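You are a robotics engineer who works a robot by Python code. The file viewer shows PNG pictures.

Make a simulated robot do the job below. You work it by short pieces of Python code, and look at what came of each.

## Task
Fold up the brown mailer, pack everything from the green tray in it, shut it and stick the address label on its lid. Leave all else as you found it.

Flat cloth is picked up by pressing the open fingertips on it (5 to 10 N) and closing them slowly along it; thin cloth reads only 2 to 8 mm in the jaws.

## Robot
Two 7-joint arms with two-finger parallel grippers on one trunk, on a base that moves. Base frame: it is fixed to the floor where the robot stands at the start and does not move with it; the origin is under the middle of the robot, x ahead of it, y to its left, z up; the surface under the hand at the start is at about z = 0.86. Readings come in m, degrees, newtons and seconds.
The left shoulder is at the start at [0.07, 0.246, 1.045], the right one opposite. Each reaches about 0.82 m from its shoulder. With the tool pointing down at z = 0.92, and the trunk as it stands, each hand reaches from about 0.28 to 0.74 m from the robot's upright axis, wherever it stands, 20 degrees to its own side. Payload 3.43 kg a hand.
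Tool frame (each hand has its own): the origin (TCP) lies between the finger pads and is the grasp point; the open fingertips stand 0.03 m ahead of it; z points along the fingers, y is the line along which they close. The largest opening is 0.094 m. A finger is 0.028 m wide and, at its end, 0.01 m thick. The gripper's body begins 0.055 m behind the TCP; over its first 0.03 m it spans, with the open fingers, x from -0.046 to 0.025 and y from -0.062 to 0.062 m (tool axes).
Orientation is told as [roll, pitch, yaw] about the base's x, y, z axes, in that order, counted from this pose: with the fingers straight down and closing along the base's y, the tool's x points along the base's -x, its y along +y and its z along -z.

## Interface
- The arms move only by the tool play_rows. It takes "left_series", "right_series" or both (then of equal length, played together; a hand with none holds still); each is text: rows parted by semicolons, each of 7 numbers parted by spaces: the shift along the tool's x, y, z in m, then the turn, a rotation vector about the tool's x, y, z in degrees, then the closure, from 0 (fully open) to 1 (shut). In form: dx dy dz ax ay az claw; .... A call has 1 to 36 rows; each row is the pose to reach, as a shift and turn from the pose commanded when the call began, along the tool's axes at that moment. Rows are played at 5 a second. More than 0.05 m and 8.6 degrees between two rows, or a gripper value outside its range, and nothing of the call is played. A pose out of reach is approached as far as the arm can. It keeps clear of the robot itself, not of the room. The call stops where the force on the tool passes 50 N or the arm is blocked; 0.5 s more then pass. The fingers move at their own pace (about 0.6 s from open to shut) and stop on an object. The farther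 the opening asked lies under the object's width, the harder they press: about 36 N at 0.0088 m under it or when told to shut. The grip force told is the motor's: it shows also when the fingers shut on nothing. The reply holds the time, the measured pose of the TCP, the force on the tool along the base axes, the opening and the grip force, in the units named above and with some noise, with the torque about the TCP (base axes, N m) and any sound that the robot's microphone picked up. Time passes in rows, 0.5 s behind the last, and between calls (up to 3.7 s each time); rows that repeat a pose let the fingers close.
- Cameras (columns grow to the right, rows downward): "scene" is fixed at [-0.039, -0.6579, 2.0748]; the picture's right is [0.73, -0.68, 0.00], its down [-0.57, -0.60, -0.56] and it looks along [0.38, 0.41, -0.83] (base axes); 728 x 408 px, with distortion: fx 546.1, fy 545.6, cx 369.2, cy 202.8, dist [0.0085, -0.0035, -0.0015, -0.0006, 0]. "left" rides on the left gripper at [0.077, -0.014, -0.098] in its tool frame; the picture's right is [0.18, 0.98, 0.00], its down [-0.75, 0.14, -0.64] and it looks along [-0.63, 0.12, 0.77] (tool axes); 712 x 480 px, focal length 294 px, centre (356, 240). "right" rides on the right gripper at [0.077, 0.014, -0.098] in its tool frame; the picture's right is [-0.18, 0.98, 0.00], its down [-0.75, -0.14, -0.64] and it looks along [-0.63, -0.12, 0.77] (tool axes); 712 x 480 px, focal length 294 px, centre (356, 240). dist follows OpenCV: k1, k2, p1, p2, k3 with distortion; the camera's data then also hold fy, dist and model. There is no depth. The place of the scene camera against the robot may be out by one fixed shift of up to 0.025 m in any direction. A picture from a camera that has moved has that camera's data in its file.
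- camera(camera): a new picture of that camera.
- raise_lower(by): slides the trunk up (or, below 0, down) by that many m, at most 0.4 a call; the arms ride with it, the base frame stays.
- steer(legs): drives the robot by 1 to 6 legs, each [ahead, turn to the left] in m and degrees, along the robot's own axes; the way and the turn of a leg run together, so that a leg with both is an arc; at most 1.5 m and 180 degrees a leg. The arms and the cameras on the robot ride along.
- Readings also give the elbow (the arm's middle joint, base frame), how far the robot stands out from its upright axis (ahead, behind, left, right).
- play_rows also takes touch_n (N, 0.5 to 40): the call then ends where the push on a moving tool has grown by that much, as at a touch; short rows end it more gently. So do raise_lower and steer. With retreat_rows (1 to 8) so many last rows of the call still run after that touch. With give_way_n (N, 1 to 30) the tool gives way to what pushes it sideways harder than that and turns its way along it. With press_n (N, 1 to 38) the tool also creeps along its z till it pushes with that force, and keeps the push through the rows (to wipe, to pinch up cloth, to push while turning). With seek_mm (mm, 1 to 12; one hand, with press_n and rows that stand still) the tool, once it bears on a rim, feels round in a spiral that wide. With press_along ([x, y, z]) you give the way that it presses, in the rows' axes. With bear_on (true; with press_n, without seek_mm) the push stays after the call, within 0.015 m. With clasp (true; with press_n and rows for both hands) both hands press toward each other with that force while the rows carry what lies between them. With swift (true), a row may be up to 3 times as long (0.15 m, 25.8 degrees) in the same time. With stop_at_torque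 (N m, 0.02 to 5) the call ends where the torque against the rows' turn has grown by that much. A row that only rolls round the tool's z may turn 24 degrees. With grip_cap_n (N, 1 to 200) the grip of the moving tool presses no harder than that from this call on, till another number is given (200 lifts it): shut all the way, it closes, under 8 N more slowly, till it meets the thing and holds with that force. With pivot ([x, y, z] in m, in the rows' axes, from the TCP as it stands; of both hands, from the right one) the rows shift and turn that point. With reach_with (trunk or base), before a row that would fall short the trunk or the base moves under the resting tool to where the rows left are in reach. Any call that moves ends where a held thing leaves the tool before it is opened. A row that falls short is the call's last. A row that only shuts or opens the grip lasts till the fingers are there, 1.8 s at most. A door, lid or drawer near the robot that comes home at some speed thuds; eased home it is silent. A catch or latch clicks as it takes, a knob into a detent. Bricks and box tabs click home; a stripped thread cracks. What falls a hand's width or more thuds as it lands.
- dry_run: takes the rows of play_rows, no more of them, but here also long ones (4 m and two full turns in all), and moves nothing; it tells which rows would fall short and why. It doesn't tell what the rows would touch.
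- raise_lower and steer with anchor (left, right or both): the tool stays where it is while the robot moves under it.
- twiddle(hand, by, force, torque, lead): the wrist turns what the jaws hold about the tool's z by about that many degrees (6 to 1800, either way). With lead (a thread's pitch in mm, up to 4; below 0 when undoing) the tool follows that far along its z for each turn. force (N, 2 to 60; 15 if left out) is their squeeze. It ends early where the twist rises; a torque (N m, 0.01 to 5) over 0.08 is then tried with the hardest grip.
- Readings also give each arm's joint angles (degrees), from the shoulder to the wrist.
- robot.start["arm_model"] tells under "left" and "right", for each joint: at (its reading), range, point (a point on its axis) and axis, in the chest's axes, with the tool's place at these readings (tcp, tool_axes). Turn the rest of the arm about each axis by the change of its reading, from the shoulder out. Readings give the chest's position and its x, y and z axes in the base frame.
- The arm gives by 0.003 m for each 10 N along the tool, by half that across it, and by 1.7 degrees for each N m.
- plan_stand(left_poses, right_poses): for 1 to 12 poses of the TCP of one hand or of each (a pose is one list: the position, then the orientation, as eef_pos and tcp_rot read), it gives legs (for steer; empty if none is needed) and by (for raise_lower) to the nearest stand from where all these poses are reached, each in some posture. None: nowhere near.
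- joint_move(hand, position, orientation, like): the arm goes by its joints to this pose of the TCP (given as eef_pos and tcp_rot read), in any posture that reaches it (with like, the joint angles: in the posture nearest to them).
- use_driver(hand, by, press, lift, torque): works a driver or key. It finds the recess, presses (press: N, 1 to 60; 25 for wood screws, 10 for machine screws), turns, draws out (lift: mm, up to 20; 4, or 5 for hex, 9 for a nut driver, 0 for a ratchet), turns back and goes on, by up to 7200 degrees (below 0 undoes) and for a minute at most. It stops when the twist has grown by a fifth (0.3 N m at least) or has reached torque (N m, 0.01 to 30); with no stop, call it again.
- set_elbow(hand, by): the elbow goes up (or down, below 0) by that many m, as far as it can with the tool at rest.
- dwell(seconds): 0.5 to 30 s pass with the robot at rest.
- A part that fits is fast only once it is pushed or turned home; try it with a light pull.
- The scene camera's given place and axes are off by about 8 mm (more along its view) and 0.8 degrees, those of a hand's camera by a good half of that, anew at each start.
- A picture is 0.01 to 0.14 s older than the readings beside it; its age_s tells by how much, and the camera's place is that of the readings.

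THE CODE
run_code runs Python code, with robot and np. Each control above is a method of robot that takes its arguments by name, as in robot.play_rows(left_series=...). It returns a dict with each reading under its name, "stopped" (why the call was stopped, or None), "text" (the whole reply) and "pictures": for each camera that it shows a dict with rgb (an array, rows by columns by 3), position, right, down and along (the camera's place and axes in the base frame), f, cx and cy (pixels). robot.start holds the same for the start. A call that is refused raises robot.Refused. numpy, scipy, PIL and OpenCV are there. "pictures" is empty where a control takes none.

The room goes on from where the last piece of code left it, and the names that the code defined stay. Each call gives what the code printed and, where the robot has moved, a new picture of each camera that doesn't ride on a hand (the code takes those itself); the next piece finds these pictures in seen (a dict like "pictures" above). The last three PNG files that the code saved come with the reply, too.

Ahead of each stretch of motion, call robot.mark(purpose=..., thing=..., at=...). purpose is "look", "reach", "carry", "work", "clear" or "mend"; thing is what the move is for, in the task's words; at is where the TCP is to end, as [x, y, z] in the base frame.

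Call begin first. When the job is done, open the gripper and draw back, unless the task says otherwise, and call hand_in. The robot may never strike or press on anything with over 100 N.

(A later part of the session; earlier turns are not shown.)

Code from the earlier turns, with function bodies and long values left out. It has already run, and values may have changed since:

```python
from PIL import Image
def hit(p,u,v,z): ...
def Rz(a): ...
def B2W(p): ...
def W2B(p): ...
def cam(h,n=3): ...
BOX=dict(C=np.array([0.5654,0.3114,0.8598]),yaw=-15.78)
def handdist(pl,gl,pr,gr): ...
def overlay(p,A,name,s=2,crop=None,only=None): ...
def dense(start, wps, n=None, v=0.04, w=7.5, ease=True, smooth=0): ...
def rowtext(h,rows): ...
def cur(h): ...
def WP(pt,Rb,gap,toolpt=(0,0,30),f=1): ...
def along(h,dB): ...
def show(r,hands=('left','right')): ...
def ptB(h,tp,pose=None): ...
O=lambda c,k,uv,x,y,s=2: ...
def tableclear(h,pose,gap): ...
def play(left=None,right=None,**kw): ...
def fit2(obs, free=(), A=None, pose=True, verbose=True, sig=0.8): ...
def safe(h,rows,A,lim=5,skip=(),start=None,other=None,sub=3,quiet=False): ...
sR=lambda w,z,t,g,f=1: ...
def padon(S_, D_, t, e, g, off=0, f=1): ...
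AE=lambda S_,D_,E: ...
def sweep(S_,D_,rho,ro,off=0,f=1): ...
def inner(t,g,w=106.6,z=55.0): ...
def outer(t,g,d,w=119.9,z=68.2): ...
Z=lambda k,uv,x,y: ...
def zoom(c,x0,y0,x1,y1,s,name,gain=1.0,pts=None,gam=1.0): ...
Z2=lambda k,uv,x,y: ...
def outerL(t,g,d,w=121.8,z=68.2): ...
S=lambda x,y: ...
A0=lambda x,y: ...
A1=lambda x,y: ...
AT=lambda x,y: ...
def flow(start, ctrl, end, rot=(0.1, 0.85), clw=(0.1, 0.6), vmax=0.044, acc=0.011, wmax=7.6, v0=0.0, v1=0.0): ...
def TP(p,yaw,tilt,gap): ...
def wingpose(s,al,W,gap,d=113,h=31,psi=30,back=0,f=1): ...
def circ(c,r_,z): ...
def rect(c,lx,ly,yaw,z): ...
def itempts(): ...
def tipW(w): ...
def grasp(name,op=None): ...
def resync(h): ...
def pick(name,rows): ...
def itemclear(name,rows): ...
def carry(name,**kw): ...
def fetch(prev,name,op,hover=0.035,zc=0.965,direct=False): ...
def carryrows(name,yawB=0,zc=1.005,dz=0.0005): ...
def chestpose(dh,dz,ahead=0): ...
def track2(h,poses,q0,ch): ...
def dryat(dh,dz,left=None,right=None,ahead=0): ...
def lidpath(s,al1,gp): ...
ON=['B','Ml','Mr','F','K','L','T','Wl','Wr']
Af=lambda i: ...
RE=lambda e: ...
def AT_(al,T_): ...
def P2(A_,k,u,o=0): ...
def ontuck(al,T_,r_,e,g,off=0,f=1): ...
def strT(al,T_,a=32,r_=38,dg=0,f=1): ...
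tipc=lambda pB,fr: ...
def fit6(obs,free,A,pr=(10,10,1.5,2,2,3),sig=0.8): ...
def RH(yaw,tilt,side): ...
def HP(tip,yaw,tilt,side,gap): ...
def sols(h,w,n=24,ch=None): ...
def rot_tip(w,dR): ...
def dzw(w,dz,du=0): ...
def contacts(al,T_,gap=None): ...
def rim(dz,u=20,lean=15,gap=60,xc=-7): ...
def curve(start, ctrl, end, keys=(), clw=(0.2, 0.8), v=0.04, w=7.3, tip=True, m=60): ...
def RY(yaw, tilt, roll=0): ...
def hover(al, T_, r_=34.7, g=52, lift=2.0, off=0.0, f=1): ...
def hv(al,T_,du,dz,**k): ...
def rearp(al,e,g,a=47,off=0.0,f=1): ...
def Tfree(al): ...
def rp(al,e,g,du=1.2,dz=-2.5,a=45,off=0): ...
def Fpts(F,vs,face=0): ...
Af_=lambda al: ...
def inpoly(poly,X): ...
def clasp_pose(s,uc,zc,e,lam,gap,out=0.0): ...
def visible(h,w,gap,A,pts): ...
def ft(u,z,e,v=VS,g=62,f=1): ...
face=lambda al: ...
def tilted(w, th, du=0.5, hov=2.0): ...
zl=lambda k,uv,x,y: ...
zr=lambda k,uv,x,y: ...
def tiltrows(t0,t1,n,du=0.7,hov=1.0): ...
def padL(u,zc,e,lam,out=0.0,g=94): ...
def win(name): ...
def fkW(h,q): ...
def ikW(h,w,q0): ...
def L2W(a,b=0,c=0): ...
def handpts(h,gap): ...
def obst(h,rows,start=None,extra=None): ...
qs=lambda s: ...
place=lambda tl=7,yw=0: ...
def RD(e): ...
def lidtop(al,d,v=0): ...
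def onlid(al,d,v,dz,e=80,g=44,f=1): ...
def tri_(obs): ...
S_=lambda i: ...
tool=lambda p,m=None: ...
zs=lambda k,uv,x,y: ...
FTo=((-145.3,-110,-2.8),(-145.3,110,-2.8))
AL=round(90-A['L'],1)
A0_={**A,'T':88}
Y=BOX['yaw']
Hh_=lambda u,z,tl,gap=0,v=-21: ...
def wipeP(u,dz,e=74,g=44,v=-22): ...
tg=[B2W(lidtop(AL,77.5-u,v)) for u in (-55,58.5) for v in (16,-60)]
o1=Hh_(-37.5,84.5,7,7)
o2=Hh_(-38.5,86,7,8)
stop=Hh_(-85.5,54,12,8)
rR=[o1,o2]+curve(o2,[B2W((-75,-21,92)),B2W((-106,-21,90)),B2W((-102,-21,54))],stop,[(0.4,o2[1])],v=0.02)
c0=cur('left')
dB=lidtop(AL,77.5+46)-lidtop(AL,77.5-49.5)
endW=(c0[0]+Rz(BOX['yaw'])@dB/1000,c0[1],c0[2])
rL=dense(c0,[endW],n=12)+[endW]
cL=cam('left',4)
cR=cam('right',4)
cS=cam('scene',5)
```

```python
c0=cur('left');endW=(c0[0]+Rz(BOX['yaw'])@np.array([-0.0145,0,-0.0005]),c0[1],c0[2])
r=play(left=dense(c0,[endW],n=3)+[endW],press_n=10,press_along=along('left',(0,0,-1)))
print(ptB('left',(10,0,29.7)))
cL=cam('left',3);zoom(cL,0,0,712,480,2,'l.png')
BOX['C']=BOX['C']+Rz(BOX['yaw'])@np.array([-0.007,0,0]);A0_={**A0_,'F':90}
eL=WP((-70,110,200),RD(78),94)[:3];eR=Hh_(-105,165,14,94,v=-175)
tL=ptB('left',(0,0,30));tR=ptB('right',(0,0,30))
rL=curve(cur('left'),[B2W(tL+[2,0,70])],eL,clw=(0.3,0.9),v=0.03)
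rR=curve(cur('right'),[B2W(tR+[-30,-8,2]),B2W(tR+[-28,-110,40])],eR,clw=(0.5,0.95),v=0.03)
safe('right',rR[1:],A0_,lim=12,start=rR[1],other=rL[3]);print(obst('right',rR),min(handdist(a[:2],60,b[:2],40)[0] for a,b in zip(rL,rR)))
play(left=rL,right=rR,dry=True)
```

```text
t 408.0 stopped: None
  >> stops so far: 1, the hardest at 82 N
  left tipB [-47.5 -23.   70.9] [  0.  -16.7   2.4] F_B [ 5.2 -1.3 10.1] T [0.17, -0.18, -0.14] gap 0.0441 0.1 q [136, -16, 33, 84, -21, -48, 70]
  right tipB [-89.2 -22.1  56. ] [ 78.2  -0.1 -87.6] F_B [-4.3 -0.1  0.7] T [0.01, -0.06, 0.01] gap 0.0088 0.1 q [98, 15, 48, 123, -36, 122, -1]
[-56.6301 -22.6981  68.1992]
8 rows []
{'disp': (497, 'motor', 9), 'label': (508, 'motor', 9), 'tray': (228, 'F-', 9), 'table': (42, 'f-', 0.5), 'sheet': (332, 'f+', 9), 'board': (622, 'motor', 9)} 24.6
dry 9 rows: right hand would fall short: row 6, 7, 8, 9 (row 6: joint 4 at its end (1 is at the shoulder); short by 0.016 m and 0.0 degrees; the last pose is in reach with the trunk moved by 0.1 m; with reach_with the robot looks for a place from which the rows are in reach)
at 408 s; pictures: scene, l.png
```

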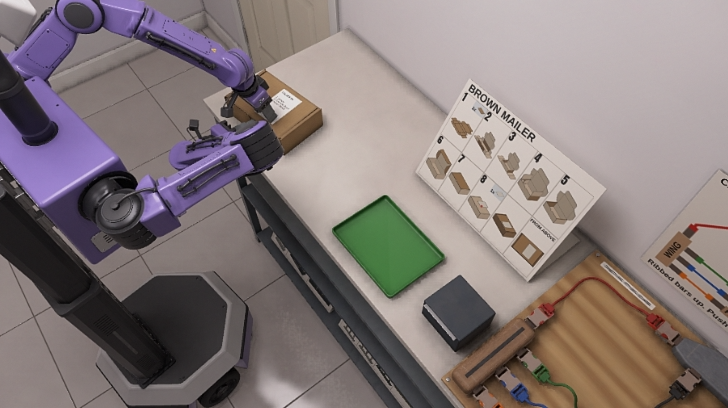

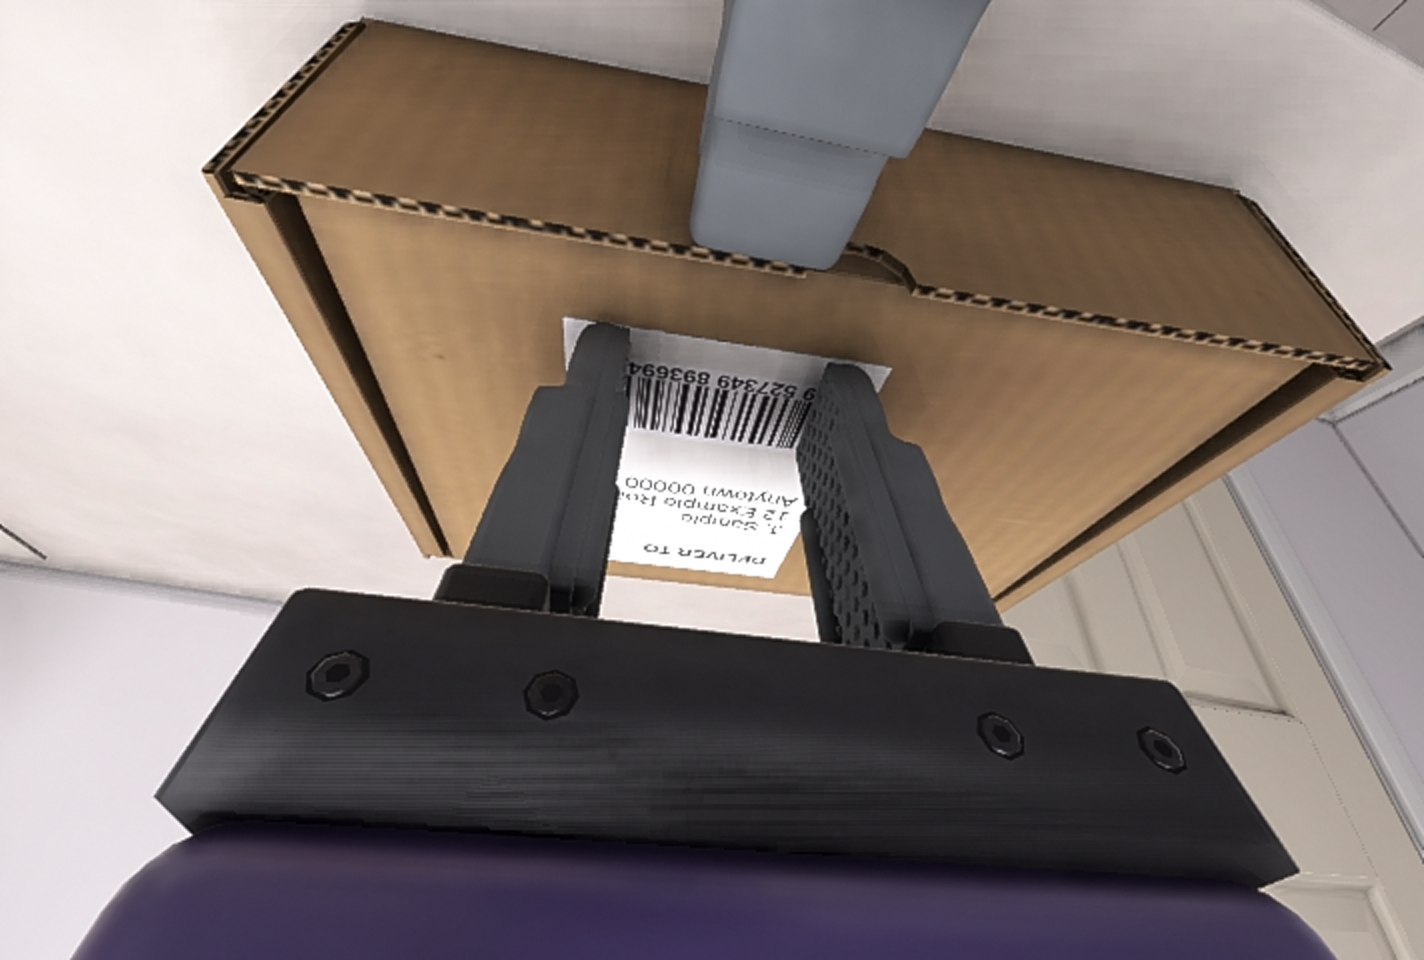

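```python
ok=None
for tip,tl in (((-110,-190,185),58),((-100,-200,185),65),((-105,-120,190),55)):
    eR=HP(B2W(tip),Y,tl,1,94)
    rR=curve(cur('right'),[B2W(tR+[-28,-6,3]),B2W(tR+[-26,-60,70])],eR,[(0.12,cur('right')[1])],clw=(0.5,0.95),v=0.03)
    n=max(len(rL),len(rR));a_=rL+[rL[-1]]*(n-len(rL));b_=rR+[rR[-1]]*(n-len(rR))
    txt=robot.dry_run(left_series=rowtext('left',a_),right_series=rowtext('right',b_))['text']
    hd=[round(handdist(a[:2],94*(1-a[2]),b[:2],94*(1-b[2]))[0]) for a,b in zip(a_,b_)]
    print(tip,tl,txt[:120],hd,safe('right',rR[1:],A0_,lim=12,start=rR[1],other=eL,quiet=True)[:3],obst('right',rR)['table'])
    if ok is None and txt.startswith('every') and min(hd)>=18: ok=(a_,b_)
if ok:
    robot.mark(purpose='clear',thing='brown mailer',at=ok[1][-1][0].round(4).tolist())
    r=play(left=ok[0],right=ok[1])
    cL=cam('left',4);cR=cam('right',4);cS=cam('scene',5)
    zoom(cL,0,0,712,480,2,'l.png');zoom(cR,0,0,712,480,2,'r.png');zoom(cS,190,40,350,170,8,'s.png')
```

```text
(-110, -190, 185) 58 every row is in reach [24, 32, 30, 37, 34, 40, 83, 110, 129, 134] [] (43, 'f-', 0.5)
(-100, -200, 185) 65 every row is in reach [24, 33, 33, 37, 38, 35, 75, 98, 120, 136, 141] [] (43, 'f-', 0.5)
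(-105, -120, 190) 55 every row is in reach [24, 31, 27, 24, 23, 10, 48, 62, 68] [] (43, 'f-', 0.5)
t 410.6 stopped: None
  >> stops so far: 1, the hardest at 82 N
  left tipB [-69.5 109.6 195. ] [ -0.2 -11.3   2.6] F_B [-0.3 -0.5 -0.5] T [0.0, 0.0, 0.03] gap 0.094 0.0 q [152, 11, 36, 100, -18, -66, 64]
  right tipB [-109.2 -191.9  186.1] [ 32.    0.1 -87.3] F_B [ 1.1 -0.2  1. ] T [0.0, -0.02, 0.01] gap 0.0938 0.2 q [122, 67, 74, 133, 51, 93, -52]
  err left [ 0.6  0.8 -5. ] [-0.24  0.68  0.02]
  err right [ 0.7 -1.   0.6] [0.13 0.02 0.2 ]
at 411 s; pictures: scene, l.png, r.png, s.png
```

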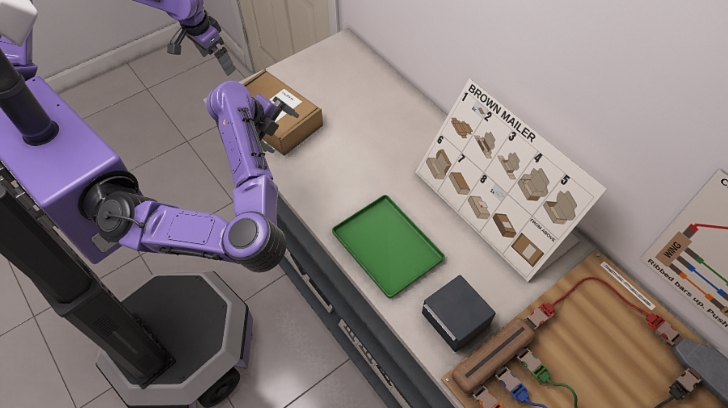

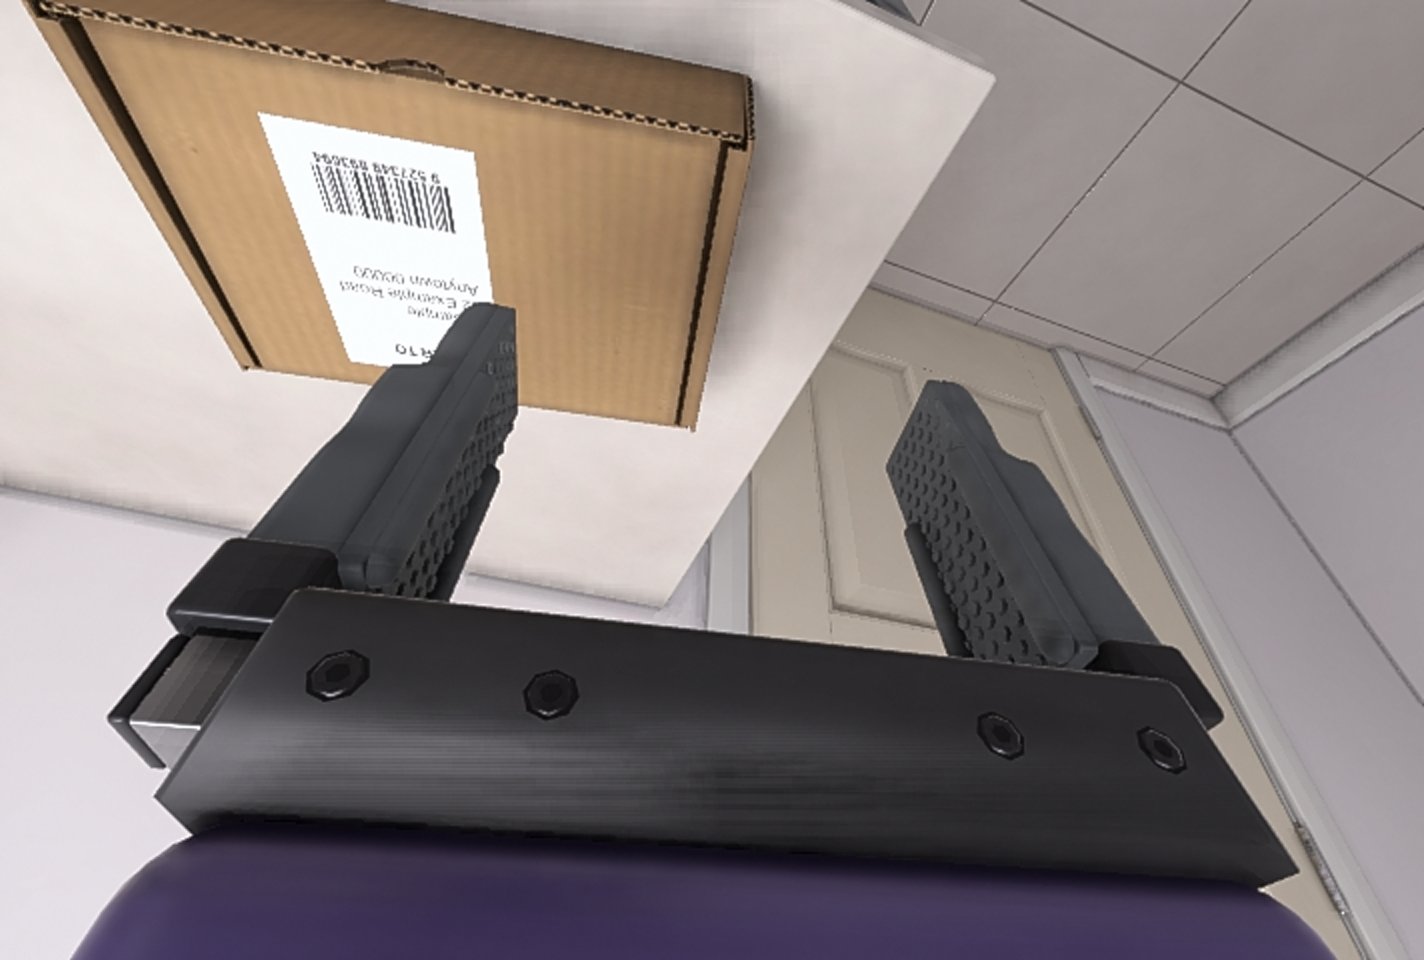

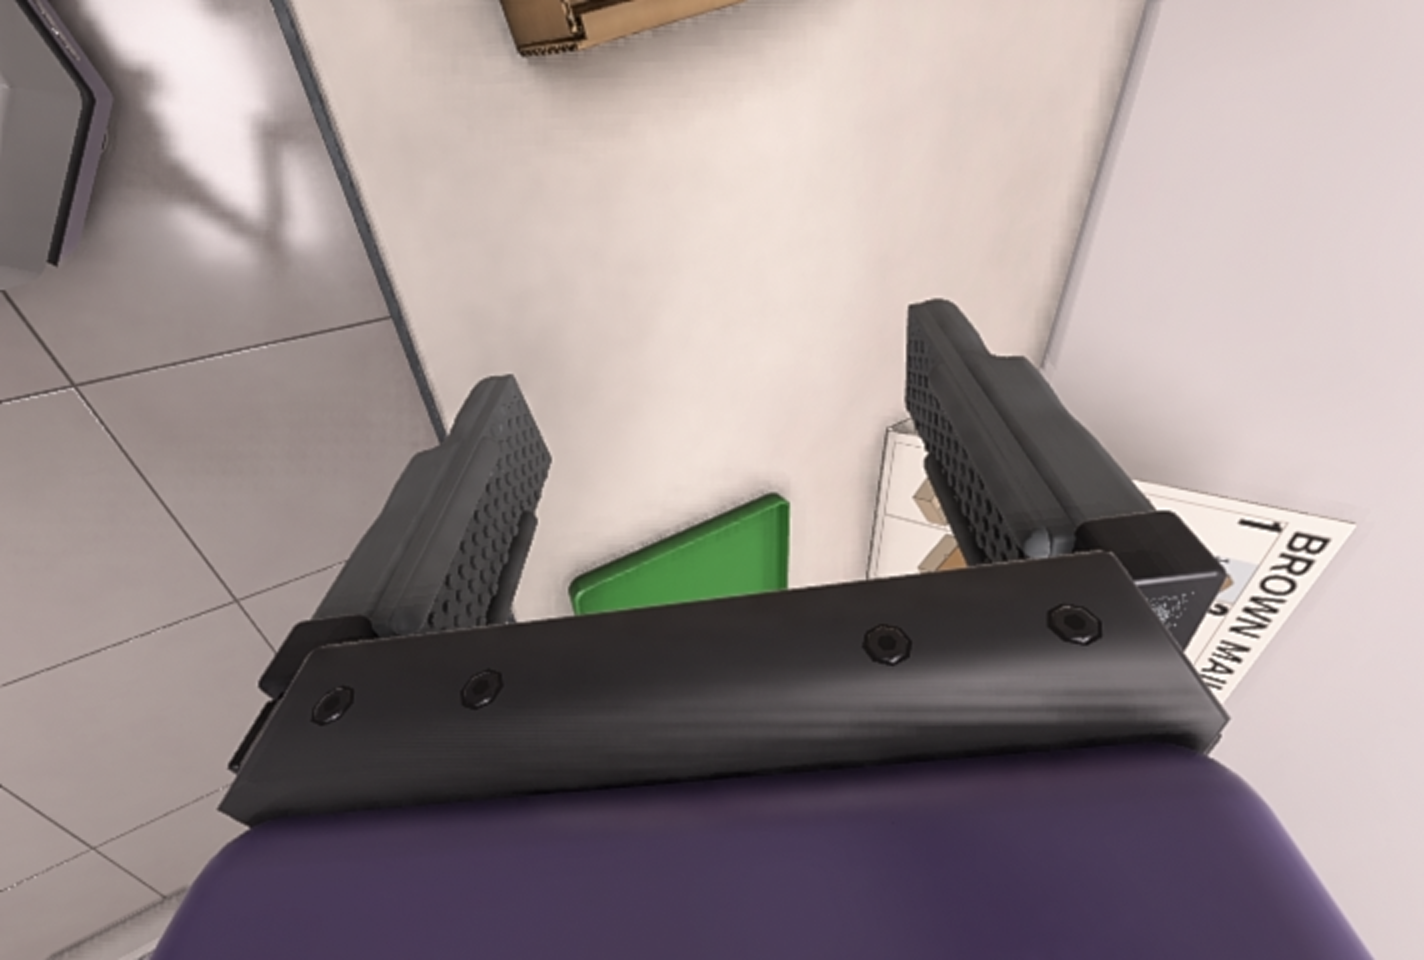

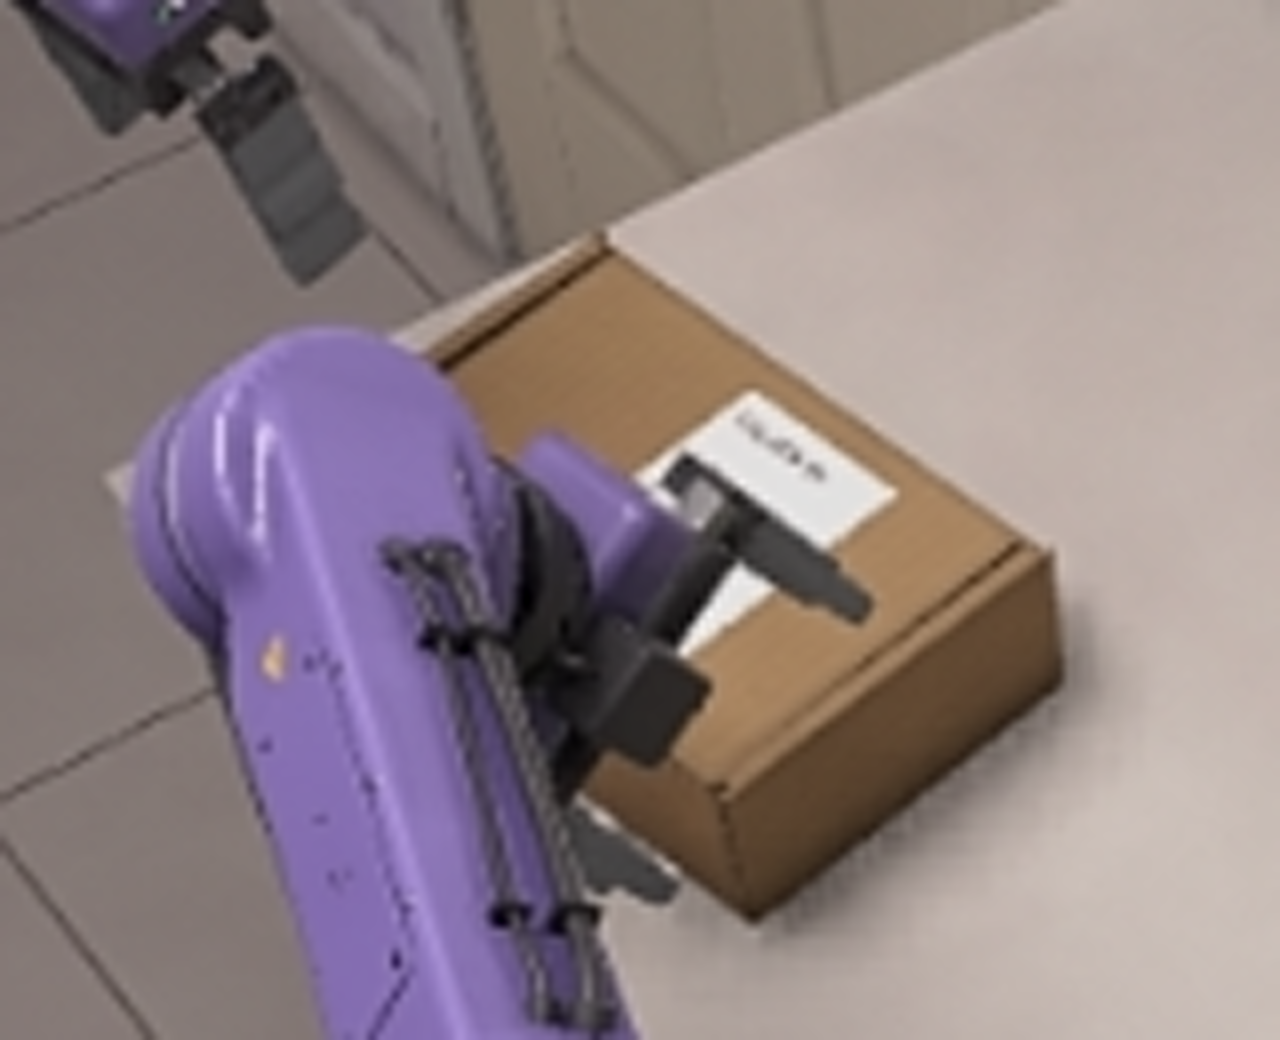

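```python
cLa=cL;r=robot.dwell(seconds=4);show(r,())
cL=cam('left',5);cS=cam('scene',6)
print('change in left picture',np.abs(cL['rgb'].astype(float)-cLa['rgb']).mean().round(2),np.percentile(np.abs(cL['rgb'].astype(float)-cLa['rgb'])[:220,:380],99.5))
zs=lambda k,uv,x,y:(cS,k,uv,(190+x/8,40+y/8))
obs=[O(cL,'Sr',(77.5,-187.8,-2.6),243,369),O(cL,'Sl',(77.5,187.8,-2.6),695,430),O(cL,'Sl',(-77.5,187.8,-2.6),752,140),O(cL,'Sl',(-77.5,118.8,-2.6),749,75),O(cL,'F',FTo,60,2),O(cL,'F',FTo,730,130),zs('Sr',(77.5,-118.8,-2.6),1063,682),zs('Sr',(-77.5,-118.8,-2.6),757,921),zs('Sr',(77.5,-187.8,-2.6),1054,552),zs('Sr',(-77.5,-187.8,-2.6),728,800)]
A=fit2(obs,('F',),A0_,sig=1.2)
for x,y,z in ((258,113,67),(474,153,67),(350,361,71)): print(W2B(hit(cL,x/2,y/2,BOX['C'][2]+z/1000)).round(1))
S0=robot.start['pictures']['scene']['rgb'];Image.fromarray(np.vstack([S0,np.clip(cS['rgb'],0,255).astype(np.uint8)])).resize((1092,1224)).save('s.png')
zoom(cL,0,0,400,240,3.5,'l.png')
```

```text
t 414.6 stopped: None
  >> left_mean force: [0.04, 0.0, 0.19]
  >> right_mean force: [-0.06, -0.04, 0.05]
  >> stops so far: 1, the hardest at 82 N
change in left picture 4.06 76.0
d [1.8 0.8 1.6] box {'C': array([0.5209, 0.3157, 0.8612]), 'yaw': 4.092529215423703} {'F': 89.0} res [0.6 0.2 0.5 0.9 0.4 0.5 0.5 0.7 0.2 0.4]
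[-55.9 -58.   67. ]
[-55.2  17.9  67. ]
[ 57.6 -59.3  71. ]
at 415 s; pictures: scene, s.png, l.png
```

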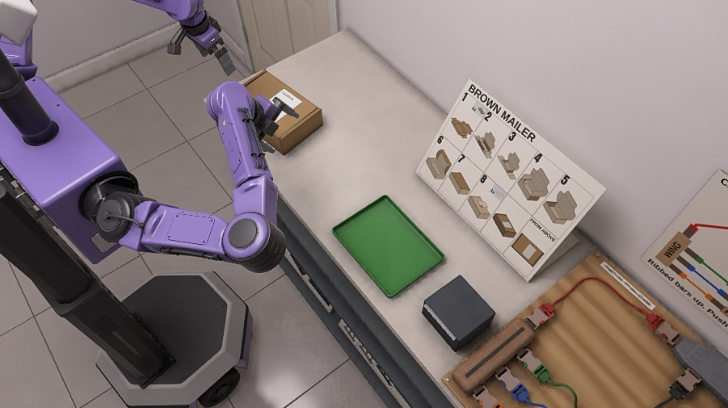

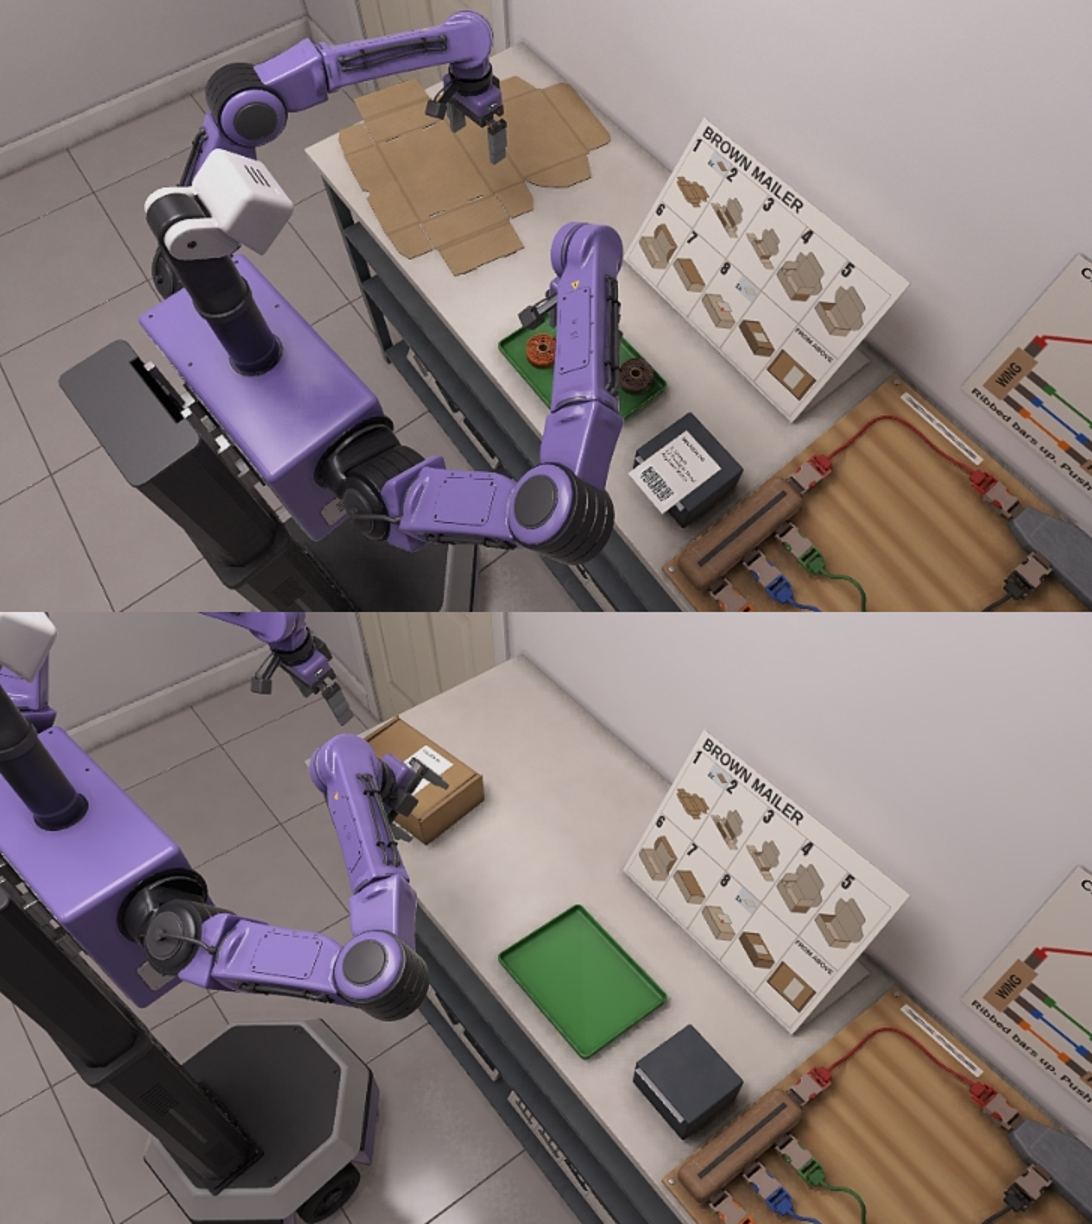

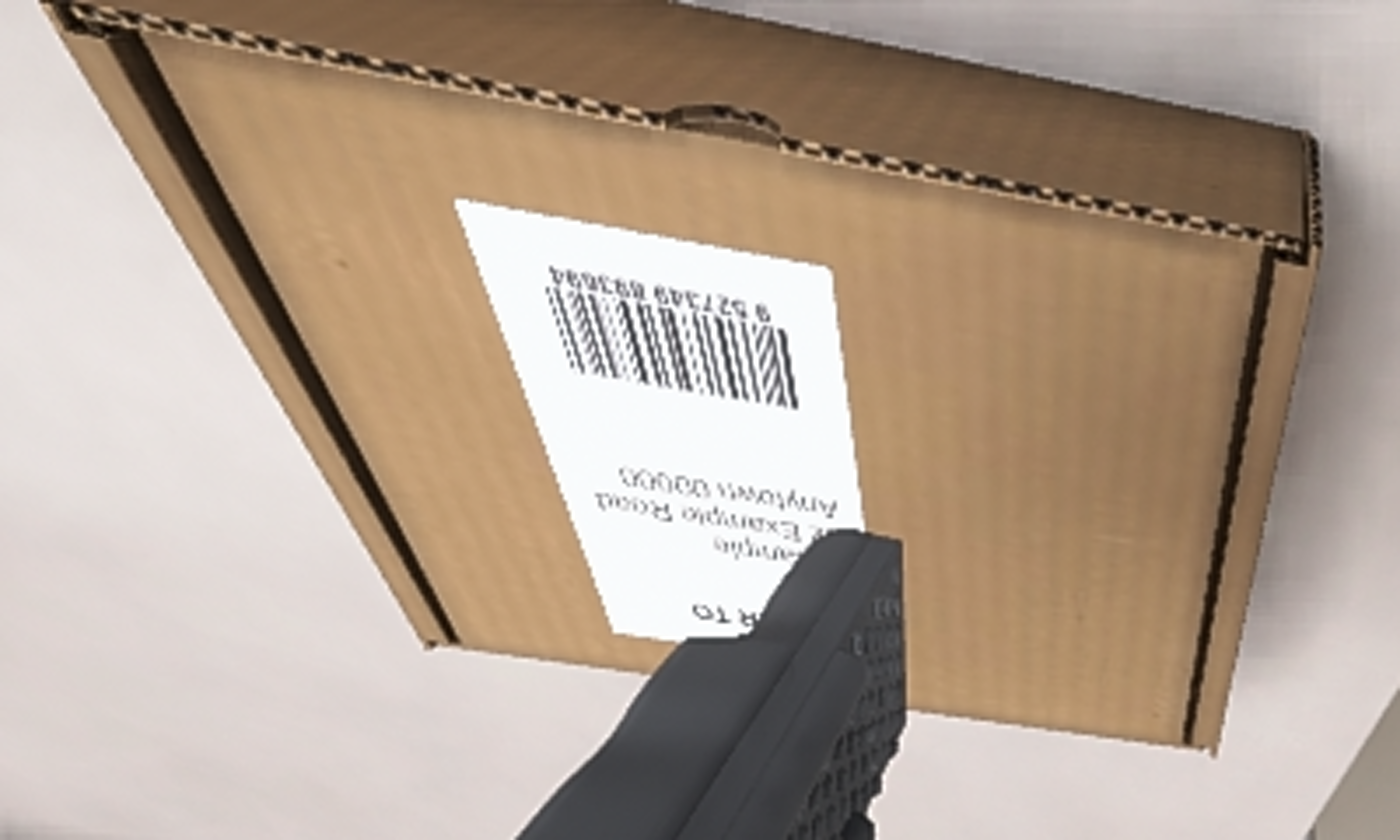

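Request:
hand_in()

```text
Handed in.
```

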